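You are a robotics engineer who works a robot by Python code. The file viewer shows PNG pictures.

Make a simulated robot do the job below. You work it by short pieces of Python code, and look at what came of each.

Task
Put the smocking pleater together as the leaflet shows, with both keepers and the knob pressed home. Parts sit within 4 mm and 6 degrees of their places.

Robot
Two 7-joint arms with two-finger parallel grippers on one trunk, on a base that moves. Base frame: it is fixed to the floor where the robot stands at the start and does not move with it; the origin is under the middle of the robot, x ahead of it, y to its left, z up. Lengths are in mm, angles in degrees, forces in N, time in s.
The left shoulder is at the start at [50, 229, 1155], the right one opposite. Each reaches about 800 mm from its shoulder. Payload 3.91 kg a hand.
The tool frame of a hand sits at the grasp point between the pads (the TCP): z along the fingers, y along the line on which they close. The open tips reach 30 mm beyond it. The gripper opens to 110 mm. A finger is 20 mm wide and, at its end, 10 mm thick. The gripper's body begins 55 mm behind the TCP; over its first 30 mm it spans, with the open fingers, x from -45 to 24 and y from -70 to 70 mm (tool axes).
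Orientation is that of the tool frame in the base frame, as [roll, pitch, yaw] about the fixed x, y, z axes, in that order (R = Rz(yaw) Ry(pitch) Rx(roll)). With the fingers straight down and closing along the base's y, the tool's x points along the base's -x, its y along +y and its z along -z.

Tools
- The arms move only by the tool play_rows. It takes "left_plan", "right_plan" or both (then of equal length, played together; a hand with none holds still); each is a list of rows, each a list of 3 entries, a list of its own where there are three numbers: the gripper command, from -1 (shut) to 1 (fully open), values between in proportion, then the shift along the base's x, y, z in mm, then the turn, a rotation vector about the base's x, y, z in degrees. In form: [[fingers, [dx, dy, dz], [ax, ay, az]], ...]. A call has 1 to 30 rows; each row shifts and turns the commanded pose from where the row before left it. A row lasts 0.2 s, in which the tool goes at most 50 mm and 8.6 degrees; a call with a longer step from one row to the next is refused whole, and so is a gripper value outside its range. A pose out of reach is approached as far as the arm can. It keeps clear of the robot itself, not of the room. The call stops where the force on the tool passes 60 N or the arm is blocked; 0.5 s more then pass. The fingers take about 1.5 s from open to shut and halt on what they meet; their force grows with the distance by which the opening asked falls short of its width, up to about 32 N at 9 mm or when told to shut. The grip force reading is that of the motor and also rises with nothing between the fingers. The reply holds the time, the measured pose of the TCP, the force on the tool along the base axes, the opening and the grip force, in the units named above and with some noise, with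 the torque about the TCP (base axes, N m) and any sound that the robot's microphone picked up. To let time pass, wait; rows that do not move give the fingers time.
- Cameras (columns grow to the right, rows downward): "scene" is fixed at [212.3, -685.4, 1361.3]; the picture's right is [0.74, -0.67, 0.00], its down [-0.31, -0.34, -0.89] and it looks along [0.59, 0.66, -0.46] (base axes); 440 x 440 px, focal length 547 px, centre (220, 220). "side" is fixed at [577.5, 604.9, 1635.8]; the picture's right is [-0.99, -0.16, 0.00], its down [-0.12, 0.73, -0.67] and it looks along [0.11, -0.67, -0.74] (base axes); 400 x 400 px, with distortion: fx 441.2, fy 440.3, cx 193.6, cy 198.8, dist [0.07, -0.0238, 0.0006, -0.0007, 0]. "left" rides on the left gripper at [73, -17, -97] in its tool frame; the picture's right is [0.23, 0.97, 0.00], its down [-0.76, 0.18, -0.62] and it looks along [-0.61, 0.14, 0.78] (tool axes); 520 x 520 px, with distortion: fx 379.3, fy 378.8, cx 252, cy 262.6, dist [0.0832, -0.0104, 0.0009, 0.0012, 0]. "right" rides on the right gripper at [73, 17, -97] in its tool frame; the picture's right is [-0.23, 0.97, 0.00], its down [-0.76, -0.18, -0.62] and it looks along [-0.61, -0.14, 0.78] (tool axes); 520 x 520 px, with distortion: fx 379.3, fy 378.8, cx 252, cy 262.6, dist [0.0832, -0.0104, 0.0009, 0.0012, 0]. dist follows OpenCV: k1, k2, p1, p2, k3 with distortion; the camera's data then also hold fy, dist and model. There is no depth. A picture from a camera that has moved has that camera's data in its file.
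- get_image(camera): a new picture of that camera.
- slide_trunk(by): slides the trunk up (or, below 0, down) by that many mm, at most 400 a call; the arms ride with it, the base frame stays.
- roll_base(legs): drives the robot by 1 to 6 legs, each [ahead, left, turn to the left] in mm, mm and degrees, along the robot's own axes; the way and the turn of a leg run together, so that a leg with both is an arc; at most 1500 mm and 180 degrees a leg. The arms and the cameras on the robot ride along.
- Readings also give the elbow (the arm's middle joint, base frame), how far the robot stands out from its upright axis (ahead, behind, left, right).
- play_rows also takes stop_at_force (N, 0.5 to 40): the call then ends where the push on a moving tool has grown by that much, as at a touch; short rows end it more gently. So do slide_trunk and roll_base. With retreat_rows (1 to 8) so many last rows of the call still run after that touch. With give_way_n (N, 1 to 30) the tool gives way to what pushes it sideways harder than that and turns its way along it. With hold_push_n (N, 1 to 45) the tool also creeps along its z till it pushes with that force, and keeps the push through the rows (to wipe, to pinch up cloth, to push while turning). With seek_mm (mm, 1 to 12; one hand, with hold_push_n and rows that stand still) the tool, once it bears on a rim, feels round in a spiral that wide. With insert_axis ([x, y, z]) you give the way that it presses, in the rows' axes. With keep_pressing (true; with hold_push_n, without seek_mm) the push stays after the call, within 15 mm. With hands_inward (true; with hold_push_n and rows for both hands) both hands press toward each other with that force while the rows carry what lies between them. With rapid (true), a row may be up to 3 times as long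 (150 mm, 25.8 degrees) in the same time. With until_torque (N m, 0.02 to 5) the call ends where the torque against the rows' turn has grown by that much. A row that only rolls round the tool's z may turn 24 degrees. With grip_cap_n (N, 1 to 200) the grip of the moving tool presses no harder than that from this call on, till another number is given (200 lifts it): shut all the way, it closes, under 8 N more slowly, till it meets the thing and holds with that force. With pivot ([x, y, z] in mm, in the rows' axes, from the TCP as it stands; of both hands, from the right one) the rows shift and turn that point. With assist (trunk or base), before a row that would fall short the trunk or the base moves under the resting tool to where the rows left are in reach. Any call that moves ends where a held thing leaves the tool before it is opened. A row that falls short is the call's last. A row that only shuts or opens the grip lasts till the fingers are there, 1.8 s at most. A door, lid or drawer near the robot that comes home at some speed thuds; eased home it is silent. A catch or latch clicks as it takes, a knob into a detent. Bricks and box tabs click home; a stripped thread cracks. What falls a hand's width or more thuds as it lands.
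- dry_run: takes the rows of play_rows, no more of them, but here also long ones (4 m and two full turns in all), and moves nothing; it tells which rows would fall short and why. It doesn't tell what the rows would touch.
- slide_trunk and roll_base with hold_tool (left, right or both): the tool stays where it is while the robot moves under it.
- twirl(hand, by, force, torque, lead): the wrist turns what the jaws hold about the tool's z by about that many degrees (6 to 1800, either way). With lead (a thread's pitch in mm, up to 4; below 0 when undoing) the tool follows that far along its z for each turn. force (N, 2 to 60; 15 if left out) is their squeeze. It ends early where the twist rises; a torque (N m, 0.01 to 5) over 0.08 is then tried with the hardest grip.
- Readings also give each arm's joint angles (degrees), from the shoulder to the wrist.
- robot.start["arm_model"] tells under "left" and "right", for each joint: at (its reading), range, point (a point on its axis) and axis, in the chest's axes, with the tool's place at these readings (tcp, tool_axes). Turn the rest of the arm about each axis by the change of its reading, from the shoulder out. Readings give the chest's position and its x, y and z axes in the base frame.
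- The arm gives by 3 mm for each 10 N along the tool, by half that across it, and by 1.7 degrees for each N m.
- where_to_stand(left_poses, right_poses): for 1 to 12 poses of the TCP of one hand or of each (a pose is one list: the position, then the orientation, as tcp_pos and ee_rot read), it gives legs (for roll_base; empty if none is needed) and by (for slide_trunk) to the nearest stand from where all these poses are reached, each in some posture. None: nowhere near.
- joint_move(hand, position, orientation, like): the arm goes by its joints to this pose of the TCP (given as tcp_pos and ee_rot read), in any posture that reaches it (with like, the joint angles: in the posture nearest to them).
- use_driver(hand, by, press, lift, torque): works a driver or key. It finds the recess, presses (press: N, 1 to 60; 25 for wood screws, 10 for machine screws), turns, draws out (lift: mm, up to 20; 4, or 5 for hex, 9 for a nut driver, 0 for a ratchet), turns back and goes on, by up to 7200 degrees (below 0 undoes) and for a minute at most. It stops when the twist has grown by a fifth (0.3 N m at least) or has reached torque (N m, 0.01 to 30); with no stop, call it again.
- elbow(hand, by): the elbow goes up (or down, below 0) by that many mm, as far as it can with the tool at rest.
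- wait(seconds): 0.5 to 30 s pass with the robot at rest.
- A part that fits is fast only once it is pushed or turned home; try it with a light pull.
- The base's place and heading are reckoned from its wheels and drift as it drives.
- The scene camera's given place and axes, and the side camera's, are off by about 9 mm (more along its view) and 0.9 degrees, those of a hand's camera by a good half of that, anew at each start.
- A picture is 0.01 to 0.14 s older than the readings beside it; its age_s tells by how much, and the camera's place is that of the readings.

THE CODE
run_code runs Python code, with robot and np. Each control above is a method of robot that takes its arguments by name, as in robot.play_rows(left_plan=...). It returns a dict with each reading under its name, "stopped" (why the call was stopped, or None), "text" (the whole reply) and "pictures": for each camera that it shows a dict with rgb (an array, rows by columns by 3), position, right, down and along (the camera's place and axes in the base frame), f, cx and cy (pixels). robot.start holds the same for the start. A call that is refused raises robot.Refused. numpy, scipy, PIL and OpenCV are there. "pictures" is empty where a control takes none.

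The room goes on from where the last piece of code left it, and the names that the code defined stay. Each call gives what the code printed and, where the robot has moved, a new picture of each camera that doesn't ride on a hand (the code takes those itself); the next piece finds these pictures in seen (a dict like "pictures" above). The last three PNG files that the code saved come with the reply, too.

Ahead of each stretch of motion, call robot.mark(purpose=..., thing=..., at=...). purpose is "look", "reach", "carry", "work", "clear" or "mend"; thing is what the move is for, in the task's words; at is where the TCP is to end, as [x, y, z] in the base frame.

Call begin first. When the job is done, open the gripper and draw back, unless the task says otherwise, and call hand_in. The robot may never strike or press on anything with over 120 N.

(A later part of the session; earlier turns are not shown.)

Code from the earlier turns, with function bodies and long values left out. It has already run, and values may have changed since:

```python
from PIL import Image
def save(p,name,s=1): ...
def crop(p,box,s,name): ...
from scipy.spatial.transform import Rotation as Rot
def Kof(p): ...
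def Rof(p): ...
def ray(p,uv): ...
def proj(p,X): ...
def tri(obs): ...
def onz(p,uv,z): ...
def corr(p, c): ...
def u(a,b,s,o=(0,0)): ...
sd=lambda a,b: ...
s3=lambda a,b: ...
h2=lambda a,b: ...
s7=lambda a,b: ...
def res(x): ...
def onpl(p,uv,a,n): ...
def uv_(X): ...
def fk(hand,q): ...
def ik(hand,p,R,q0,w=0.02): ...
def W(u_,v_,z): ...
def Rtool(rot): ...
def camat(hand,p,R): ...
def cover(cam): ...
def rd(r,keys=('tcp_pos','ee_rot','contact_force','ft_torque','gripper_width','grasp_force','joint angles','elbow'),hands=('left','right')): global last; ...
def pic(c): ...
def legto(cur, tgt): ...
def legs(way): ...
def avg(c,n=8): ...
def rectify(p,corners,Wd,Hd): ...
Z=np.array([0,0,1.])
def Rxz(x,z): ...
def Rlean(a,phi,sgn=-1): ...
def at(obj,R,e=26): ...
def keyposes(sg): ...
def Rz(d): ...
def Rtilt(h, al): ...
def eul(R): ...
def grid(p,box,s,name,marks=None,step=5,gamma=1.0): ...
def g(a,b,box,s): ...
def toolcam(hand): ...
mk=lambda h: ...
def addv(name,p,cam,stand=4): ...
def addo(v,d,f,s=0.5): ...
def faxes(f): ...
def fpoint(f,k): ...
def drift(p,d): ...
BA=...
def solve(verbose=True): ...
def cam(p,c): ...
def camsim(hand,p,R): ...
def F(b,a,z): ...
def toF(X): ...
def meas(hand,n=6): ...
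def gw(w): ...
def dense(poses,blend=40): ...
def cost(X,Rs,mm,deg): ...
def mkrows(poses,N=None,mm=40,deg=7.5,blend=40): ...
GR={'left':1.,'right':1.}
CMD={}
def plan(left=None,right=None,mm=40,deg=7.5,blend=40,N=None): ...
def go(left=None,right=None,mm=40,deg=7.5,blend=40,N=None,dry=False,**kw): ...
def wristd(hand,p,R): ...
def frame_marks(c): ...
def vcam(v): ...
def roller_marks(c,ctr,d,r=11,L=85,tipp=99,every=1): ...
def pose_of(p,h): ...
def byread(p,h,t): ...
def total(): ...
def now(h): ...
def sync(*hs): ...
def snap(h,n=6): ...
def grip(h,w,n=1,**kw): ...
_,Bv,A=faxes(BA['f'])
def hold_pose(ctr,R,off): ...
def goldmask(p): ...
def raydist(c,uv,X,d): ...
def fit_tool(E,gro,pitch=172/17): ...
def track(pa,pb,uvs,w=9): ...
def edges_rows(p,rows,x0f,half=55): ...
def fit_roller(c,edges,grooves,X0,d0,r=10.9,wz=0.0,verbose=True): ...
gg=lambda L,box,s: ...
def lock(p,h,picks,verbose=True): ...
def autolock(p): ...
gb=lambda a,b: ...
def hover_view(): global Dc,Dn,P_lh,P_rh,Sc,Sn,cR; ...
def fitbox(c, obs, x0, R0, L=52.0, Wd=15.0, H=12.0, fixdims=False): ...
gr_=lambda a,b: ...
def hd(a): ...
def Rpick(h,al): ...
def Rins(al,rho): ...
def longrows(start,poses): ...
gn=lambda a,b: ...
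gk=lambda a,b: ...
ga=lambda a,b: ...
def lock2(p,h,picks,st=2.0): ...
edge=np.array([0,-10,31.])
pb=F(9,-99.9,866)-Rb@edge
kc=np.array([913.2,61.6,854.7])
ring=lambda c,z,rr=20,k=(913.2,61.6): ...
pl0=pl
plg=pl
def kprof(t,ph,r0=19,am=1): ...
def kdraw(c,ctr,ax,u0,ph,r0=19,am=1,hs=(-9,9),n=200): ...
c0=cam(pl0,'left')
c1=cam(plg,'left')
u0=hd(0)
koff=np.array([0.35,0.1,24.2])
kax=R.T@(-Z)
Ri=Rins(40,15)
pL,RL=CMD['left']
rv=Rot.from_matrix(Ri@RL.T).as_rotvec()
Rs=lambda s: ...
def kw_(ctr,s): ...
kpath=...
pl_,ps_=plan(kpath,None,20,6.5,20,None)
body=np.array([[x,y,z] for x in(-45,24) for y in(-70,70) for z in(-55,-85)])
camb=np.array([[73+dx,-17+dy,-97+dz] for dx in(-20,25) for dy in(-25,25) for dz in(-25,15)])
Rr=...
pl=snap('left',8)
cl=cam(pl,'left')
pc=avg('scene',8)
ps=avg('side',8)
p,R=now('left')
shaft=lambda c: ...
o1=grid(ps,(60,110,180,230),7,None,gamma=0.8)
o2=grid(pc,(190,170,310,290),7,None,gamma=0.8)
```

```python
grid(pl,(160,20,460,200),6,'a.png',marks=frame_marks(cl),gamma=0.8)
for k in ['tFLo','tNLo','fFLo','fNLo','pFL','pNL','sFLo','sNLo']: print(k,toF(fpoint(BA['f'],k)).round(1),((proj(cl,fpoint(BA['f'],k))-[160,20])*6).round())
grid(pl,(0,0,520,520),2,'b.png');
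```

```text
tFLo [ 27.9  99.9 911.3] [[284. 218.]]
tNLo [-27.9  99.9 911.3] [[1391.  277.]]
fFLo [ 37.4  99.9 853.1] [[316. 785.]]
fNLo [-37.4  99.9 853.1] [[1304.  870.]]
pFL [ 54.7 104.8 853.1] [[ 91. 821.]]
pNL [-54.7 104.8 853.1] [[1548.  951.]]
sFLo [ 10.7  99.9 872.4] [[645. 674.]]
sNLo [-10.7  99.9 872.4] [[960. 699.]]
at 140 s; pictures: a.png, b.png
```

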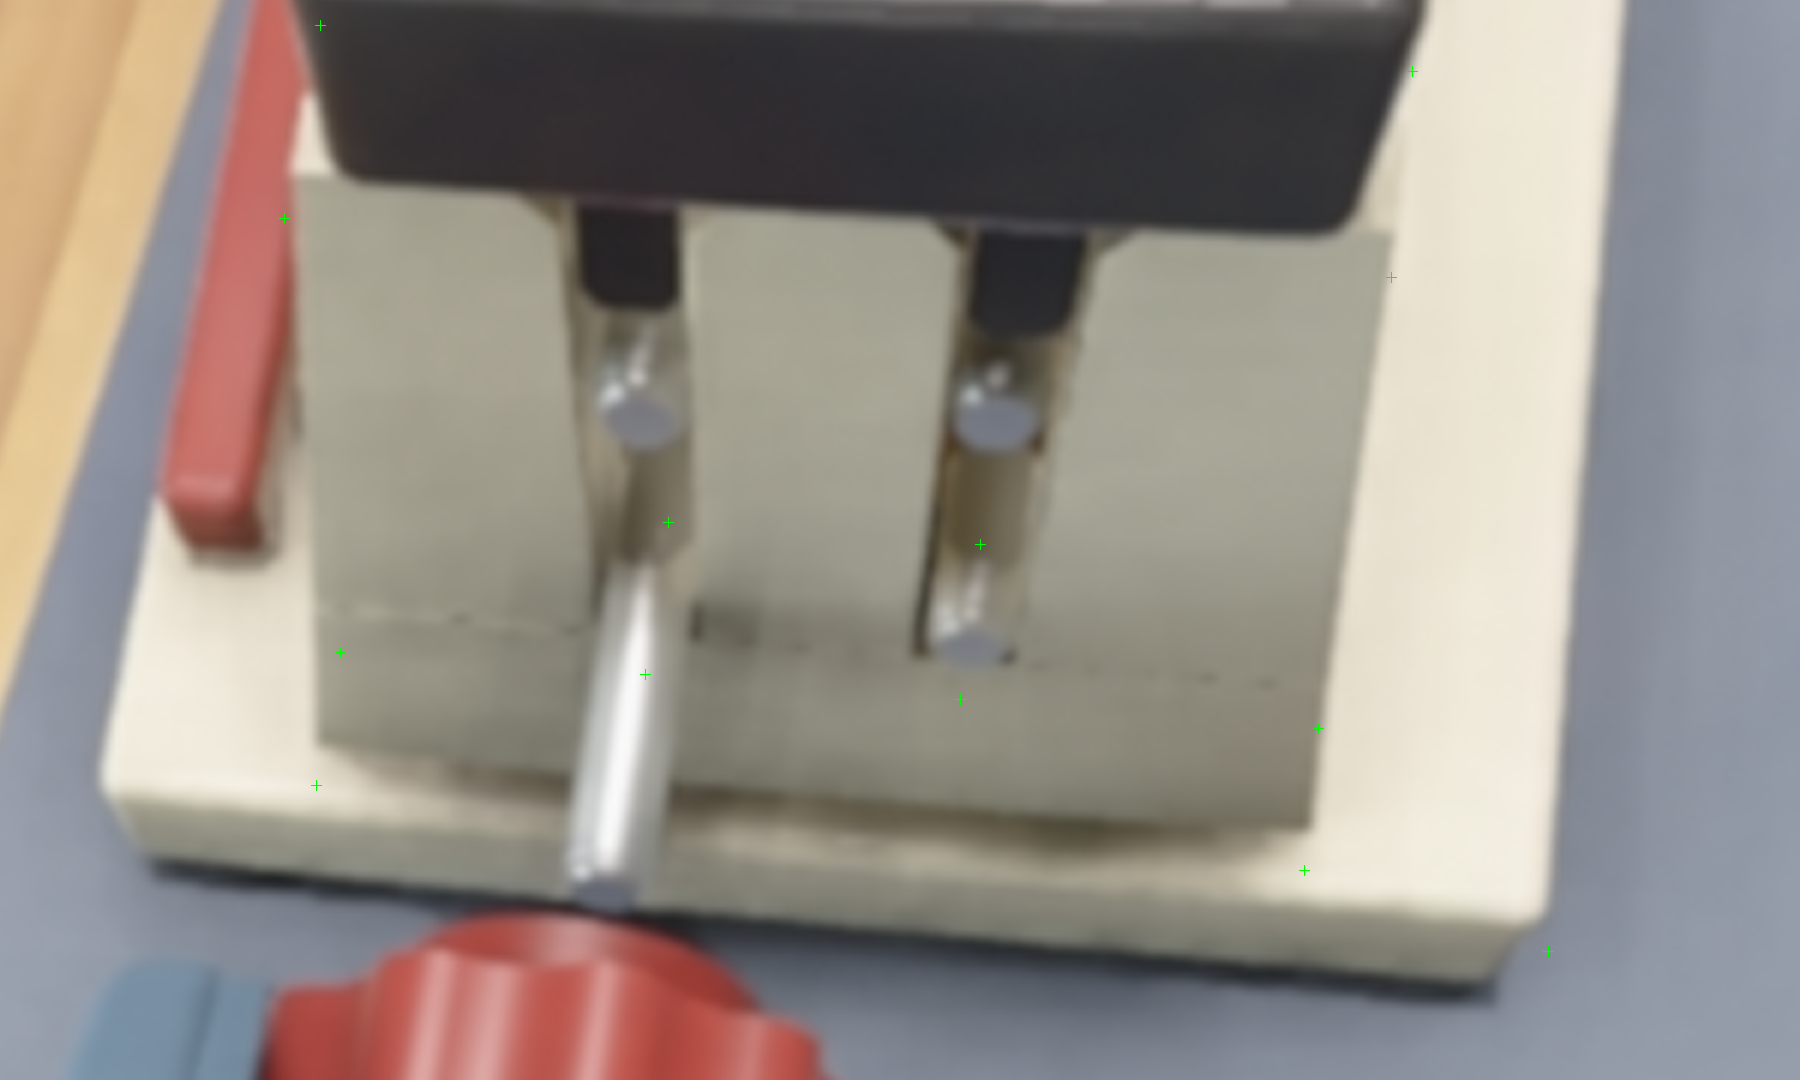

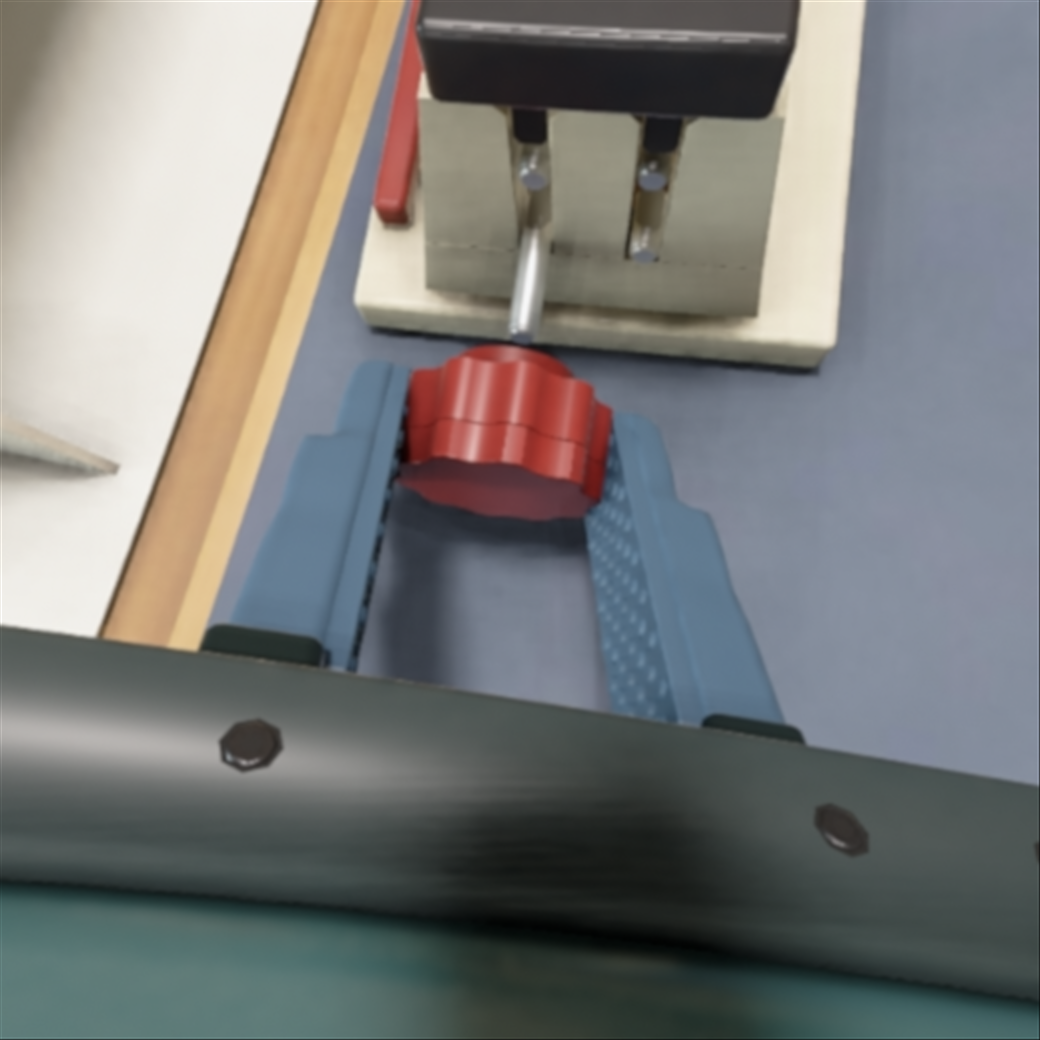

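```python
G=lambda x,y:np.array([160+x/6,20+y/6])
picks=[('tFLo',G(293,174)),('tNLo',G(1393,233)),('fFLo',G(319,743)),('fNLo',G(1311,829)),('pFL',G(98,788)),('pNL',G(1548,921)),('sNLo',G(967,660)),('sFLo',G(648,635))]
cq=lock2(pl,'left',picks,st=3.0)
print(((proj(cq,np.array([fpoint(BA['f'],k) for k,_ in picks]))-np.array([u for _,u in picks]))).round(1))
# carry the knob along with the camera
def c2w(c): return np.array(c['position']),np.array([c['right'],c['down'],c['along']]).T
P0,M0=c2w(cl);P1,M1=c2w(cq)
kw=P1+M1@M0.T@(p+R@koff-P0);aw=M1@M0.T@(R@kax)
print('knob centre',toF(kw).round(2),'axis',np.degrees([aw@Bv,aw@Z]).round(2),'hub face',toF(kw+15*aw).round(2))
tip=G(602,889)
for z in (874.5,875.3,876): print('shaft tip',toF(onz(cq,tip,z)).round(2))
print('near lower axle end',toF(onz(cq,G(970,648),875.3)).round(2))
u0=M1@M0.T@R@plg['R'].T@hd(0)
hub=np.array([proj(cq,kw+15*aw+13*(np.cos(t)*u0+np.sin(t)*np.cross(aw,u0))) for t in np.linspace(0,2*np.pi,60)])
axis=np.array([proj(cq,kw+s*aw) for s in (0,15,45)])
grid(pl,(180,100,330,280),6,'a.png',marks=kdraw(cq,kw,-aw,u0,np.radians(25))+[hub,axis,proj(cq,kw+15*aw)],gamma=0.8);
```

```text
lock [-0.25  1.75 -1.12  0.39  0.03  0.06] shift in frame axes [-0.1   1.97  0.71] rms 0.55
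[[-0.1 -0.1]
 [ 0.2 -0.1]
 [ 0.5  1.1]
 [-0.8  0.8]
 [-0.  -0.5]
 [ 0.1 -1.1]
 [-0.5  0.1]
 [ 0.3  0.2]]
knob centre [ 11.2  143.76 876.37] axis [-0.03 -0.22] hub face [ 11.19 128.76 876.31]
shaft tip [ 10.97 119.84 874.5 ]
shaft tip [ 10.86 120.24 875.3 ]
shaft tip [ 10.77 120.59 876.  ]
near lower axle end [-10.92 100.83 875.3 ]
at 140 s; pictures: a.png
```

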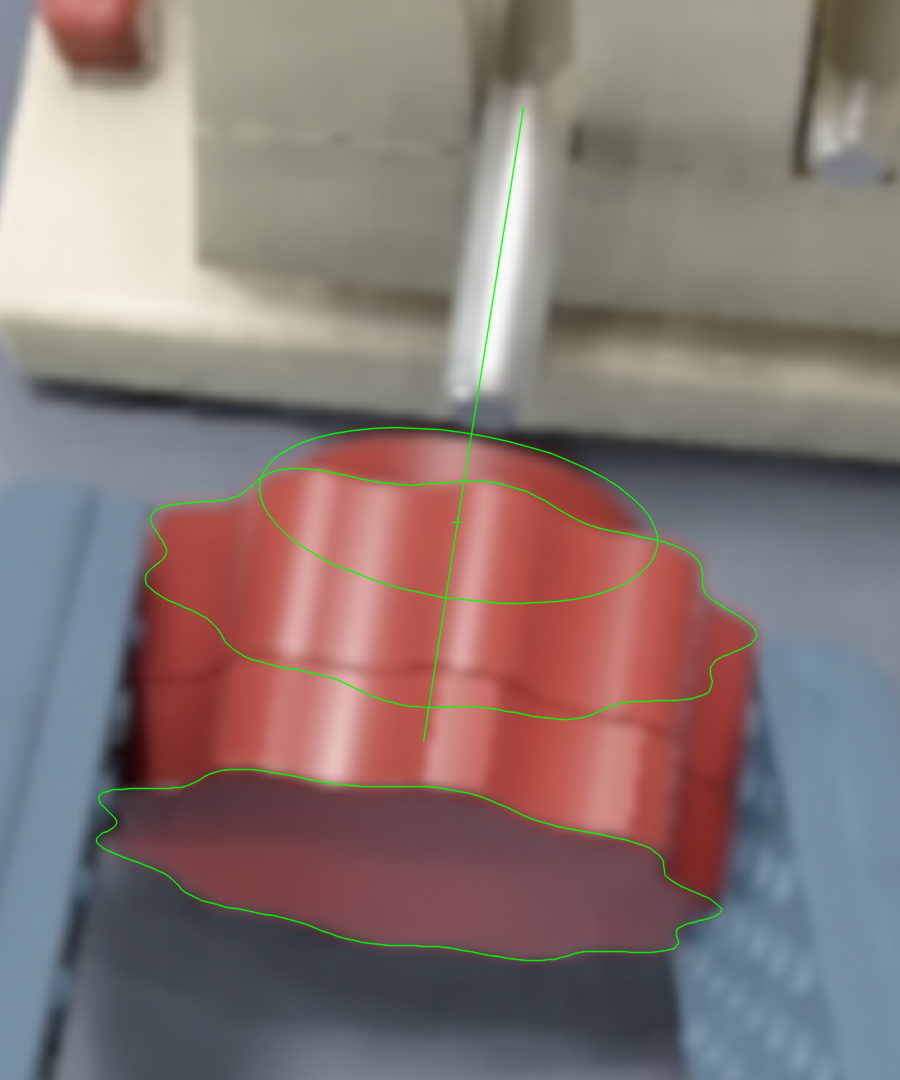

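```python
robot.mark(purpose='reach',thing='frame (to steady it for the knob)',at=pb.tolist())
d=(3.0*A).tolist()
r=robot.play_rows(right_plan=[[-1,d,[0,0,0]]]*4,stop_at_force=2.5);rd(r)
print(r['text'].split('\n')[-1])
pq,Rq=now('right');print('edge',toF(pq+Rq@edge));p,R=now('left');print('knob in frame',toF(p+R@koff))
pl2=snap('left',6);pr=snap('right',6)
o1=grid(pl2,(160,20,460,320),3,None,marks=[u for _,u in picks]);o2=grid(pr,(60,30,360,330),3,None)
Image.fromarray(np.hstack([o1,o2])).save('a.png')
```

```text
t 141.8 stopped stopped in row 4 (right hand): the force on the tool changed by as much as was asked; the commanded pose now lies on the row's line, as far along as the tool got base [197.8, -7.8, -18.4] out [726.0, 295.0, 454.0, 370.0] chest [197.8, -9.2, 1163.6]
left {'tcp_pos': [857.2, -32.7, 890.3], 'ee_rot': [-157.3, -47.8, -120.2], 'contact_force': [-0.6, 0.5, -1.6], 'ft_torque': [0.0, 0.02, -0.03], 'gripper_width': 37.5, 'grasp_force': 31.6, 'joint angles': [68.4, 34.9, -77.2, 51.2, -52.7, 57.2, -96.4], 'elbow': [606.9, 265.7, 1070.8]}
right {'tcp_pos': [785.3, -307.0, 888.0], 'ee_rot': [-154.7, -13.7, -19.3], 'contact_force': [-0.3, -1.9, -0.1], 'ft_torque': [-0.07, -0.01, -0.02], 'gripper_width': 0.2, 'grasp_force': 24.1, 'joint angles': [80.9, 18.3, -94.1, 48.2, 106.2, -55.7, -159.1], 'elbow': [430.0, -410.2, 1112.9]}
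stopped in row 4 (right hand): the force on the tool changed by as much as was asked; the commanded pose now lies on the row's line, as far along as the tool got
edge [   6.9  -102.03  864.92]
knob in frame [ 11.73 141.08 875.54]
at 142 s; pictures: scene, side, a.png
```

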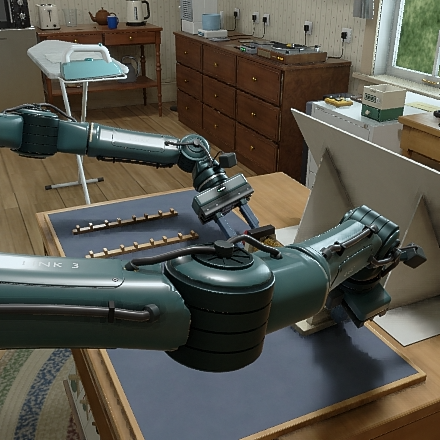

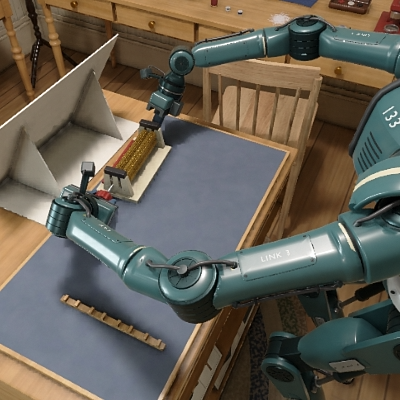

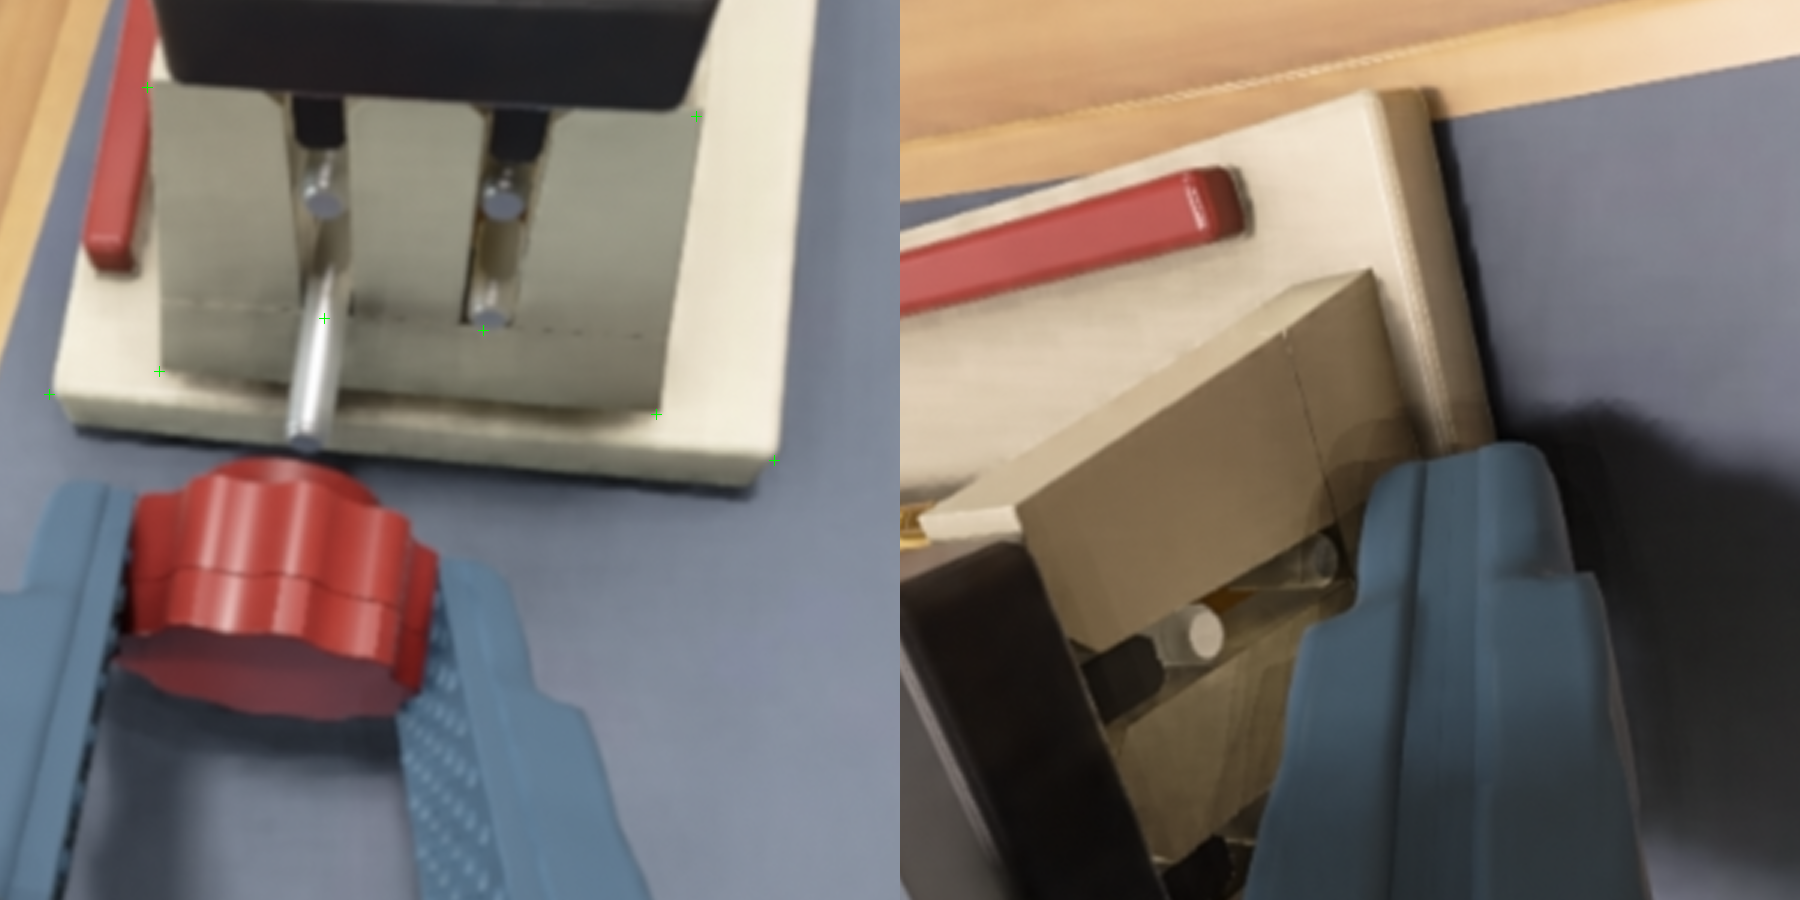

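```python
sync('right')
robot.mark(purpose='work',thing='knob',at=hold_pose(F(10.8,114.5,875.3),Ri,koff).tolist())
rows=[[-1,(-3*A-0.5*Bv-0.6*Z).tolist(),[0,0,0]]]+[[-1,(-3*A).tolist(),[0,0,0]]]*8
r=robot.play_rows(left_plan=rows,stop_at_force=5);rd(r)
print(r['text'].split('\n')[-1])
p,R=now('left');print('knob in frame',toF(p+R@koff),'force',[np.round(np.array(r['left_contact_force'])@v,1) for v in(Bv,A,Z)])
pl2=snap('left',6);pr=snap('right',6)
o1=grid(pl2,(160,60,460,360),3,None);o2=grid(pr,(60,30,360,330),3,None)
Image.fromarray(np.hstack([o1,o2])).save('a.png')
```

```text
t 144.1 stopped None base [197.8, -7.8, -18.4] out [726.0, 295.0, 443.0, 370.0] chest [197.7, -9.0, 1163.6]
left {'tcp_pos': [850.6, -56.4, 890.9], 'ee_rot': [-157.4, -47.8, -120.0], 'contact_force': [0.2, 1.7, 1.1], 'ft_torque': [-0.01, 0.01, 0.01], 'gripper_width': 37.5, 'grasp_force': 31.9, 'joint angles': [68.8, 32.9, -77.9, 52.3, -54.1, 54.9, -93.7], 'elbow': [609.2, 253.8, 1068.7]}
right {'tcp_pos': [785.3, -307.0, 888.0], 'ee_rot': [-154.7, -13.7, -19.3], 'contact_force': [0.4, -1.3, 0.6], 'ft_torque': [-0.09, 0.01, 0.0], 'gripper_width': 0.2, 'grasp_force': 23.4, 'joint angles': [80.9, 18.3, -94.2, 48.2, 106.2, -55.6, -159.1], 'elbow': [430.0, -410.2, 1112.9]}
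>> heard: snap
stops so far: 1
knob in frame [ 10.59 116.52 876.13] force [np.float64(-0.2), np.float64(1.7), np.float64(1.1)]
at 144 s; pictures: scene, side, a.png
```

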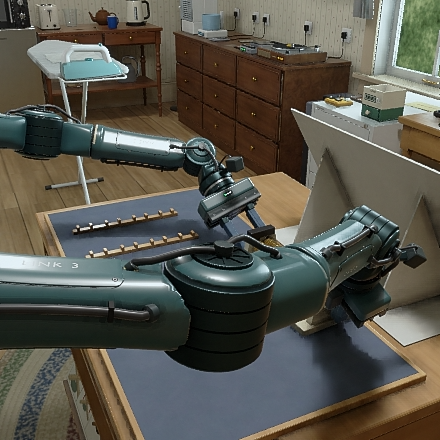

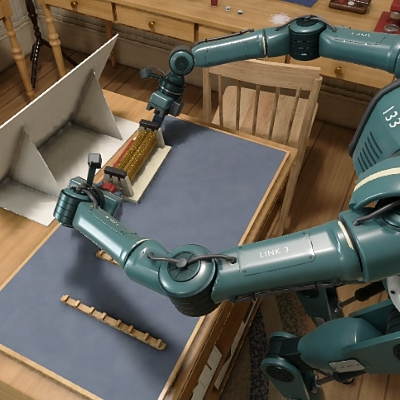

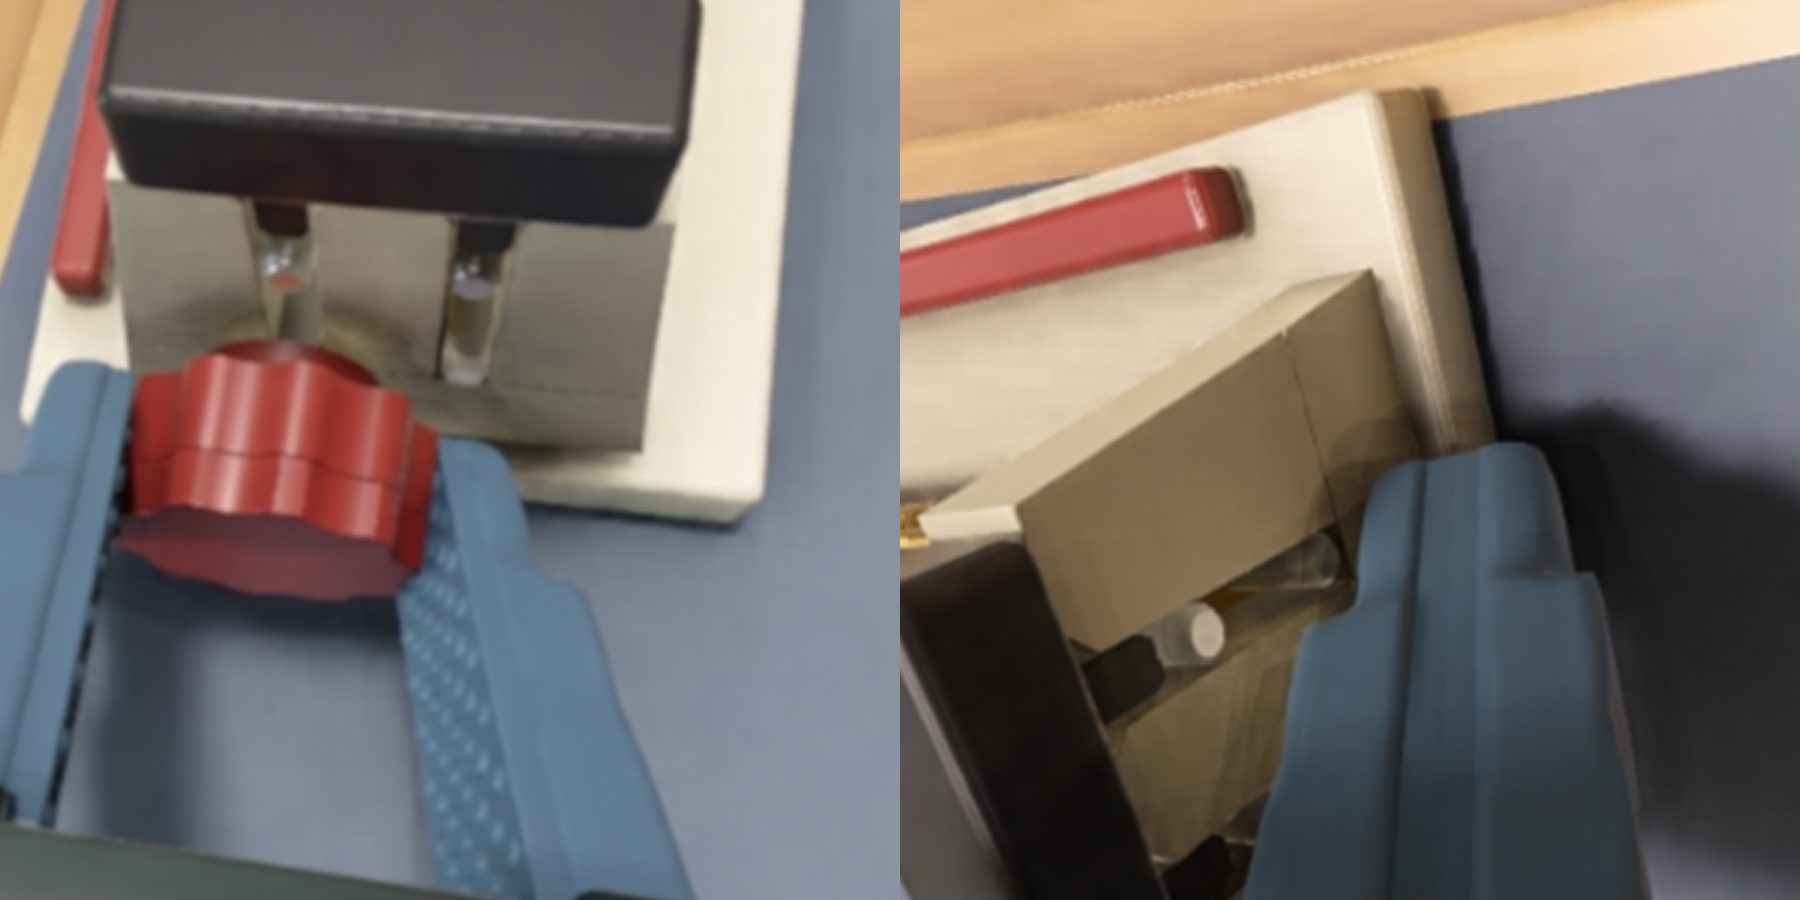

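```python
pA=p.copy()
r=robot.play_rows(left_plan=[[-1,(-2*A).tolist(),[0,0,0]]]*3,stop_at_force=10);rd(r)
print(r['text'].split('\n')[-1])
p,R=now('left');print('knob in frame',toF(p+R@koff),'force',[np.round(np.array(r['left_contact_force'])@v,1) for v in(Bv,A,Z)])
pl3=snap('left',6);pr2=snap('right',6)
o1=grid(pl3,(160,60,460,360),3,None);o2=grid(pr2,(60,30,360,330),3,None)
Image.fromarray(np.hstack([o1,o2])).save('a.png')
```

```text
t 144.9 stopped None base [197.8, -7.7, -18.4] out [727.0, 295.0, 443.0, 370.0] chest [197.6, -8.5, 1163.6]
left {'tcp_pos': [849.8, -59.0, 890.2], 'ee_rot': [-157.3, -47.7, -120.0], 'contact_force': [-0.9, 8.7, 1.8], 'ft_torque': [0.03, 0.0, -0.06], 'gripper_width': 37.5, 'grasp_force': 31.7, 'joint angles': [68.8, 32.7, -78.0, 52.2, -54.2, 54.8, -93.5], 'elbow': [608.5, 253.9, 1069.8]}
right {'tcp_pos': [785.2, -307.2, 887.8], 'ee_rot': [-154.2, -13.4, -19.6], 'contact_force': [0.9, -2.0, -1.6], 'ft_torque': [-0.04, 0.02, -0.01], 'gripper_width': 0.2, 'grasp_force': 23.9, 'joint angles': [80.6, 18.3, -93.7, 47.9, 106.6, -55.7, -159.6], 'elbow': [426.5, -412.2, 1111.5]}
stops so far: 1
knob in frame [ 10.43 113.83 875.41] force [np.float64(-2.8), np.float64(8.3), np.float64(1.8)]
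at 145 s; pictures: scene, side, a.png
```

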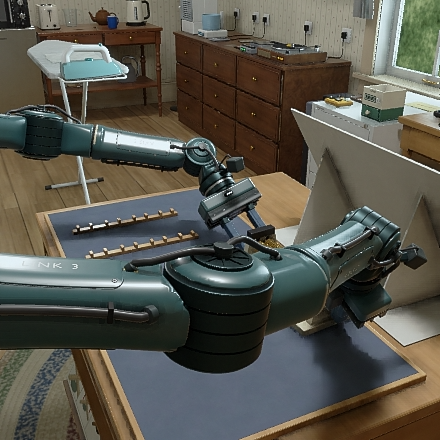

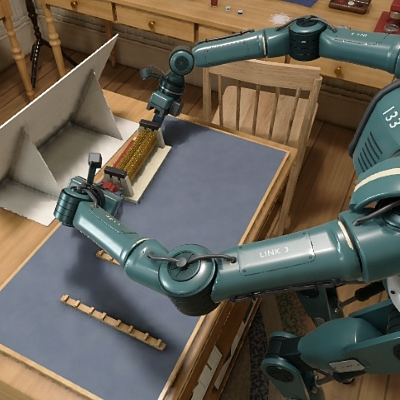

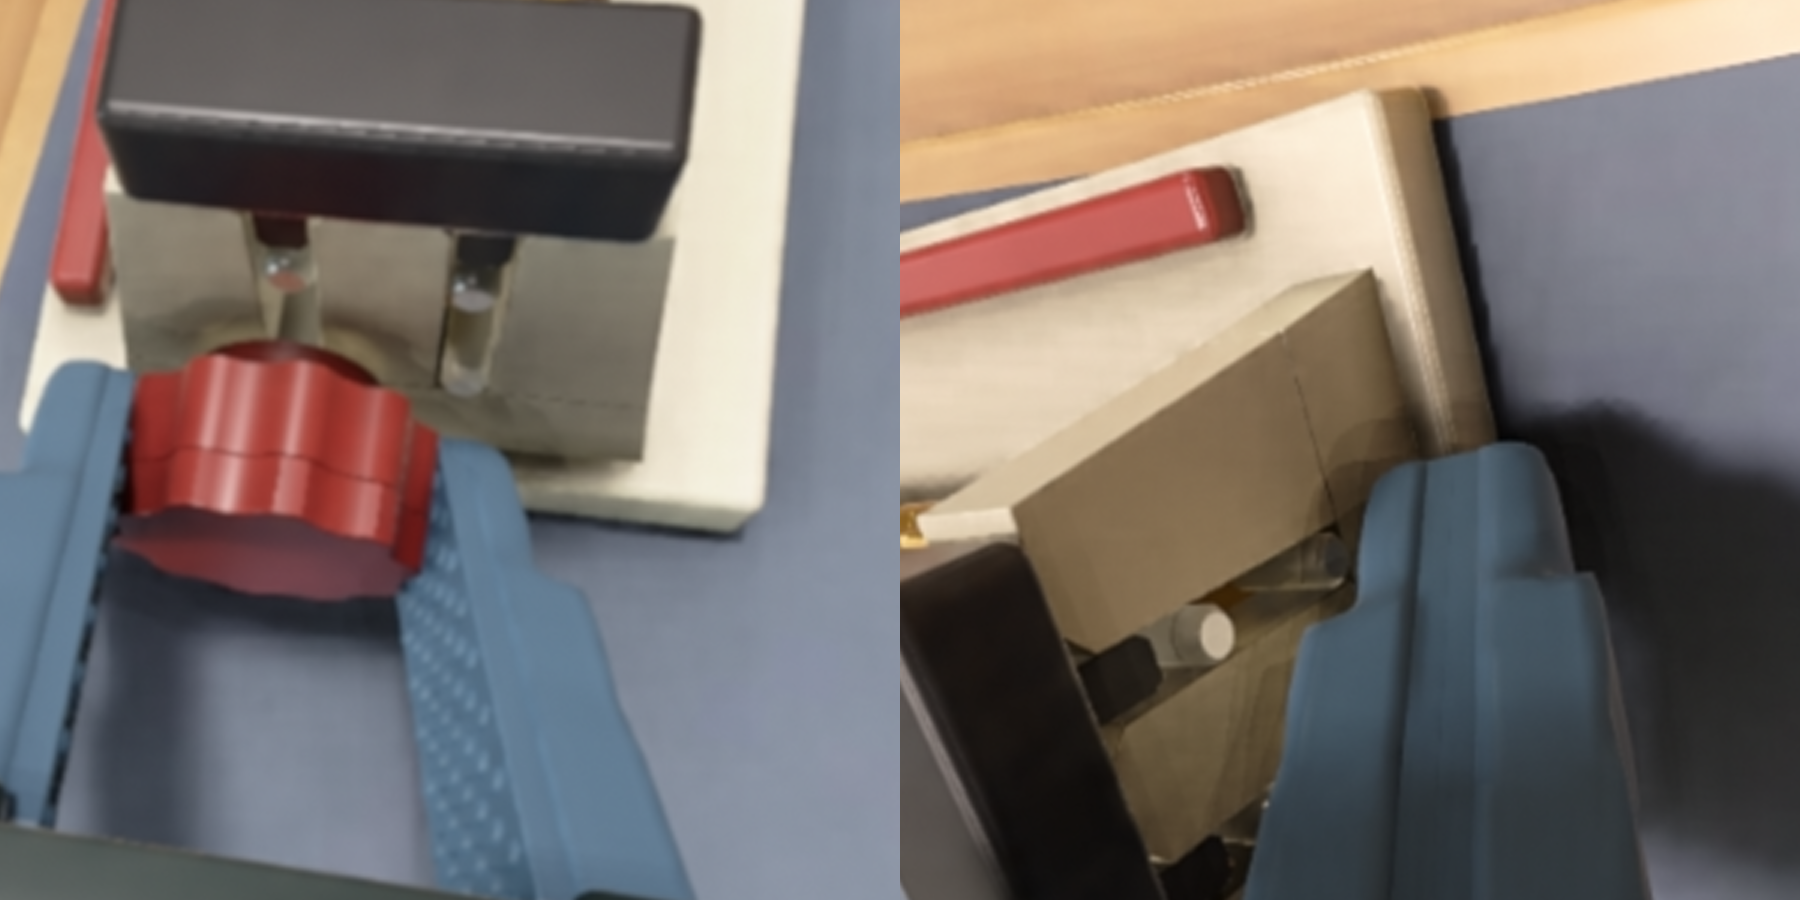

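```python
cl3=cam(pl3,'left')
grid(pl3,(160,90,440,260),6.5,'a.png',marks=frame_marks(cl3),gamma=0.8);
```

```text
at 145 s; pictures: a.png
```

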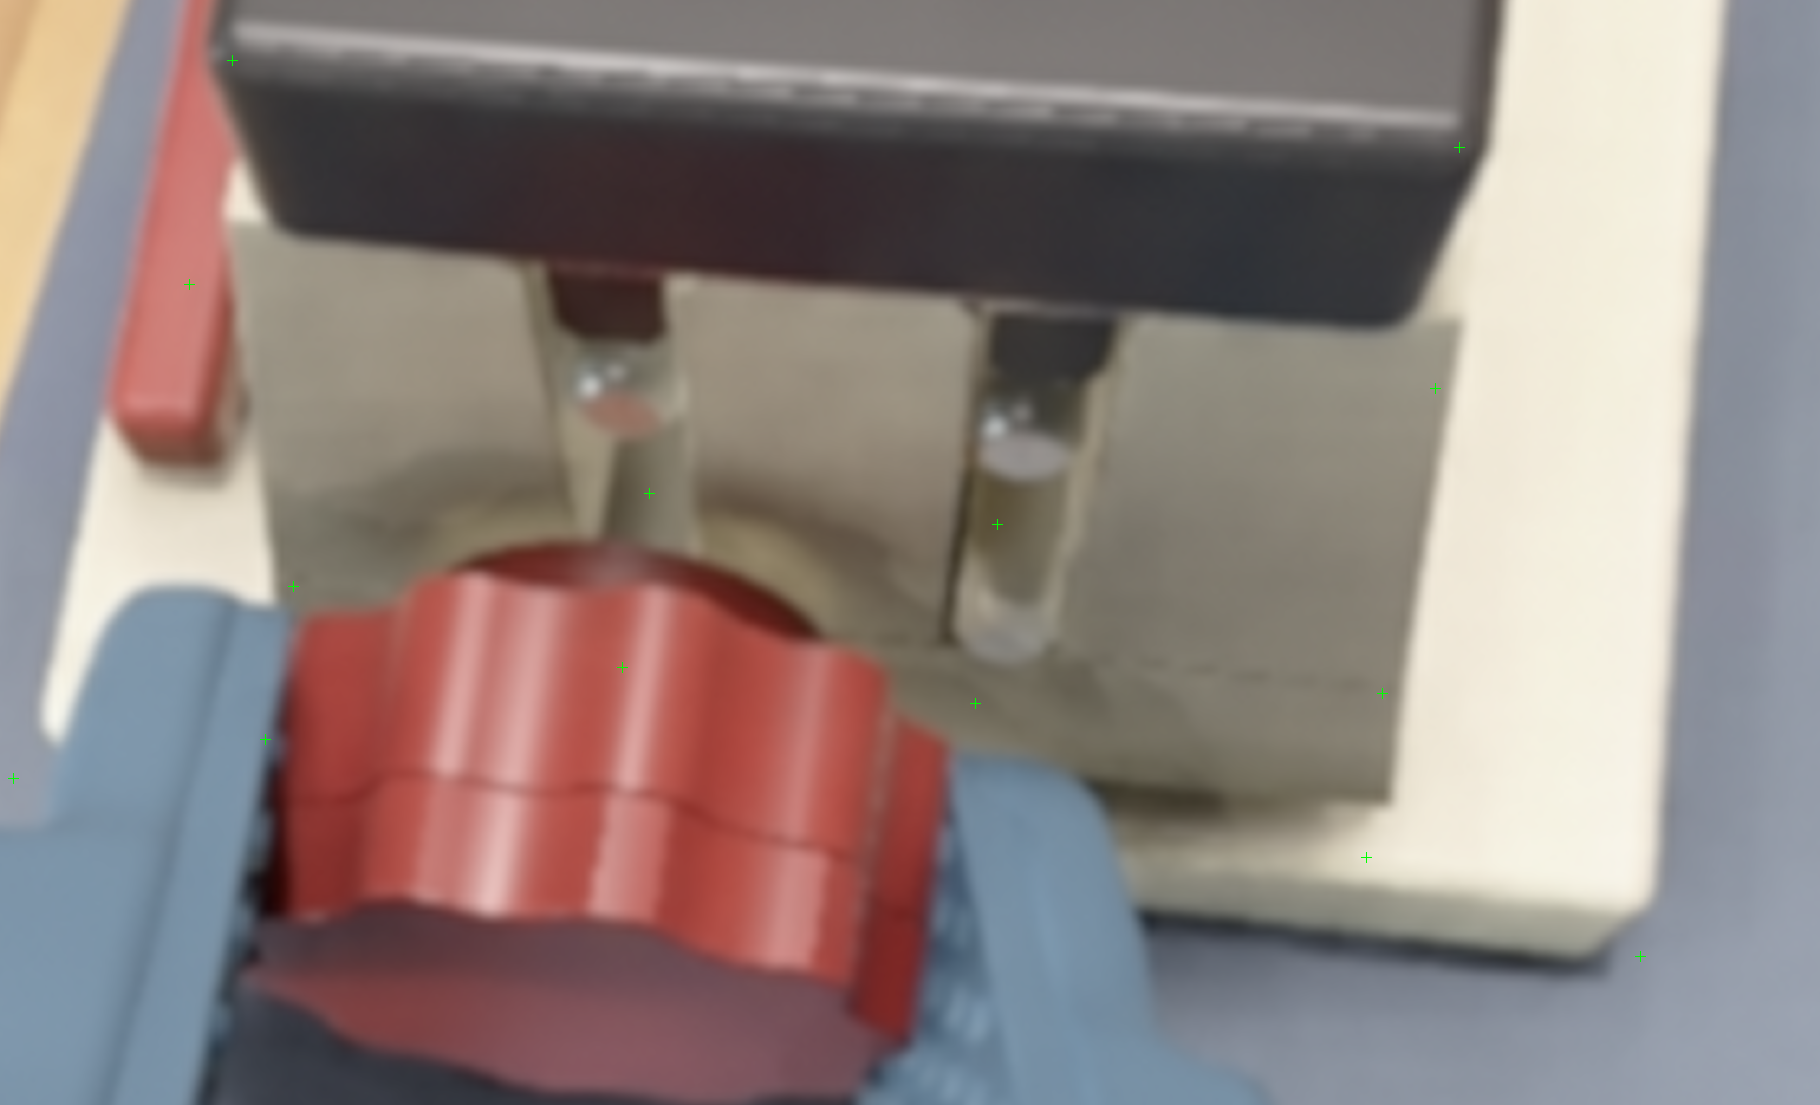

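```python
G=lambda x,y:np.array([160+x/6.5,90+y/6.5])
picks=[('tFLo',G(226,220)),('tNLo',G(1463,321)),('fNLo',G(1391,803)),('pFL',G(38,738)),('pNL',G(1657,908)),('sNLo',G(1000,652))]
cq=lock2(pl3,'left',picks,st=3.0)
P0,M0=c2w(cl3);P1,M1=c2w(cq)
kw=P1+M1@M0.T@(p+R@koff-P0);aw=M1@M0.T@(R@kax)
print('knob centre',toF(kw).round(2),'axis',np.degrees([aw@Bv,aw@Z]).round(2),'hub face',toF(kw+15*aw).round(2))
print('finger corners',[toF(P1+M1@M0.T@(p+R@np.array([10,y,31.])-P0)).round(1) for y in(-24,24)])
```

```text
lock [-1.52  3.19 -1.01 -0.    0.03 -0.05] shift in frame axes [0.99 3.52 0.39] rms 0.42
knob centre [ 11.49 117.35 875.81] axis [-0.14 -0.06] hub face [ 11.45 102.35 875.79]
finger corners [array([ 34. , 105.9, 885. ]), array([-12.4, 105.9, 872.5])]
at 145 s; pictures: none, as the robot has not moved
```

```python
robot.mark(purpose='clear',thing='knob',at=p.tolist())
r=robot.play_rows(left_plan=[[gw(60),(3.2*A).tolist(),[0,0,0]],[gw(60),[0,0,0],[0,0,0]],[gw(60),[0,0,0],[0,0,0]],[gw(60),[0,0,0],[0,0,0]]]);GR['left']=gw(60);rd(r)
sync('left','right')
pL,RL=CMD['left'];pR,RR=CMD['right']
lout=[(pL-50*RL[:,2],RL,gw(62)),(pL-80*RL[:,2]+60*Z-60*Bv,RL,gw(80))]
rout=[(pR-22*A+14*Z,RR,-1),(pR-45*A+70*Z-20*Bv,RR,gw(30)),(pR-60*A+125*Z-70*Bv,RR,gw(80))]
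go(left=lout,right=rout,mm=24,blend=20,dry=True)
pl4=snap('left',6);grid(pl4,(120,60,460,400),3,'a.png');
```

```text
t 145.8 stopped None base [197.7, -7.8, -18.4] out [727.0, 295.0, 441.0, 370.0] chest [197.7, -9.2, 1163.6]
left {'tcp_pos': [849.5, -60.5, 889.6], 'ee_rot': [-157.3, -47.7, -120.1], 'contact_force': [-0.1, 0.1, -0.7], 'ft_torque': [-0.02, 0.04, 0.01], 'gripper_width': 59.4, 'grasp_force': 0.0, 'joint angles': [68.7, 32.4, -78.0, 52.2, -54.3, 54.6, -93.5], 'elbow': [608.6, 250.8, 1068.0]}
right {'tcp_pos': [785.1, -307.2, 887.9], 'ee_rot': [-154.1, -13.4, -19.6], 'contact_force': [-0.3, -1.2, -0.1], 'ft_torque': [0.01, 0.01, 0.04], 'gripper_width': 0.2, 'grasp_force': 23.9, 'joint angles': [80.6, 18.3, -93.7, 47.9, 106.6, -55.8, -159.6], 'elbow': [426.5, -412.2, 1111.5]}
8 rows: every row is in reach
at 146 s; pictures: scene, side, a.png
```

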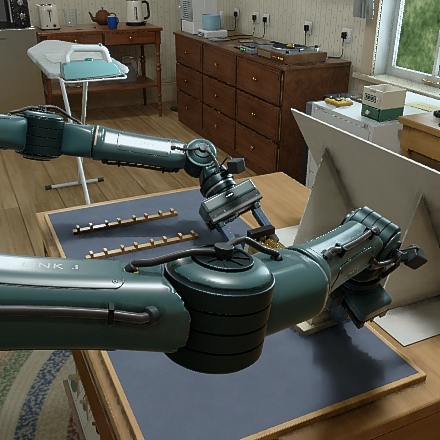

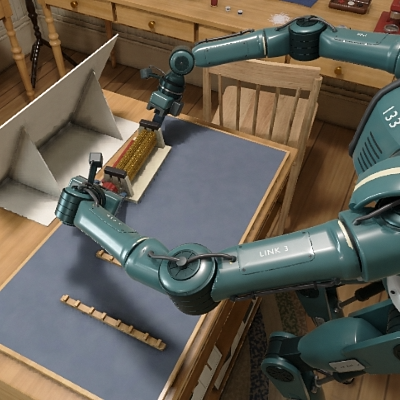

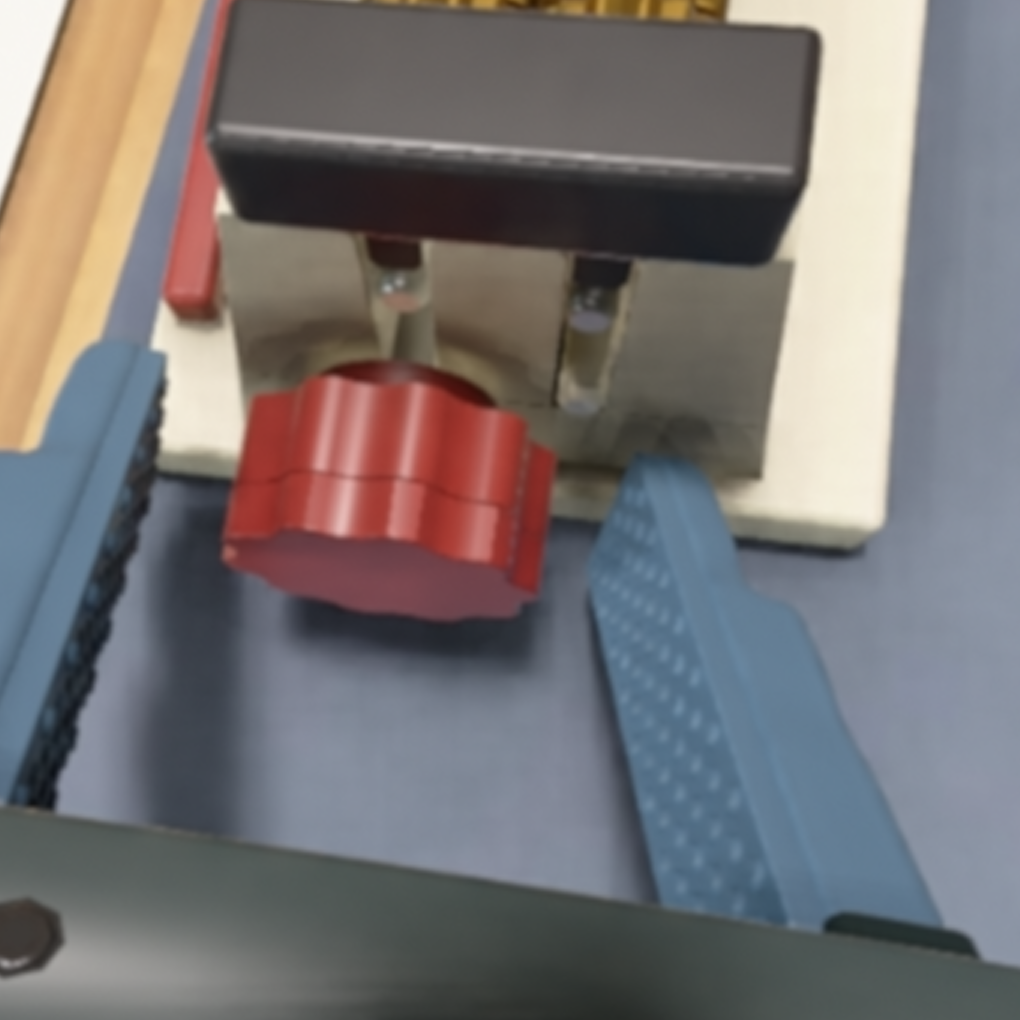

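```python
robot.mark(purpose='clear',thing='smocking pleater',at=lout[-1][0].tolist())
r=go(left=lout,right=rout,N=9,blend=20)
pl5=snap('left',8);pr5=snap('right',8);ps=avg('side',10);pc=avg('scene',10)
Image.fromarray(np.hstack([grid(pl5,(0,0,520,520),1.7,None),grid(pr5,(0,0,520,520),1.7,None)])).save('a.png')
cs=cam(ps,'side');cc=cam(pc,'scene')
o1=grid(ps,(80,105,190,215),8,None,gamma=0.8);o2=grid(pc,(220,210,370,360),880/150,None,gamma=0.8)
Image.fromarray(np.hstack([o1,o2[:880]])).save('b.png')
print(r['text'])
```

```text
t 148.4 stopped None base [197.7, -7.8, -18.4] out [663.0, 295.0, 540.0, 477.0] chest [198.2, -8.9, 1156.4]
left {'tcp_pos': [791.8, 14.3, 999.4], 'ee_rot': [-157.4, -48.2, -120.0], 'contact_force': [0.7, 0.2, 0.6], 'ft_torque': [0.01, 0.0, 0.01], 'gripper_width': 79.4, 'grasp_force': 0.1, 'joint angles': [75.8, 56.2, -76.4, 84.7, -56.5, 56.6, -76.4], 'elbow': [572.4, 367.7, 1113.8]}
right {'tcp_pos': [704.1, -349.6, 1013.0], 'ee_rot': [-154.1, -13.5, -19.5], 'contact_force': [0.6, -0.2, 0.5], 'ft_torque': [-0.03, 0.0, -0.03], 'gripper_width': 80.4, 'grasp_force': 0.0, 'joint angles': [93.5, 40.2, -91.2, 78.5, 105.4, -65.4, -146.7], 'elbow': [349.2, -497.6, 1170.8]}
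left off target [ 0.1 -1.3  0.1] [-0.4   0.31  0.03]
right off target [0.6 0.5 0.1] [-0.03 -0.09  0.1 ]
Traceback (most recent call last):
  File "code104", line 7, in <module>
    Image.fromarray(np.hstack([o1,o2[:880]])).save('b.png')
                    ~~~~~~~~~^^^^^^^^^^^^^^^
ValueError: all the input array dimensions except for the concatenation axis must match exactly, but along dimension 0, the array at index 0 has size 880 and the array at index 1 has size 879
at 148 s; pictures: scene, side, a.png
```

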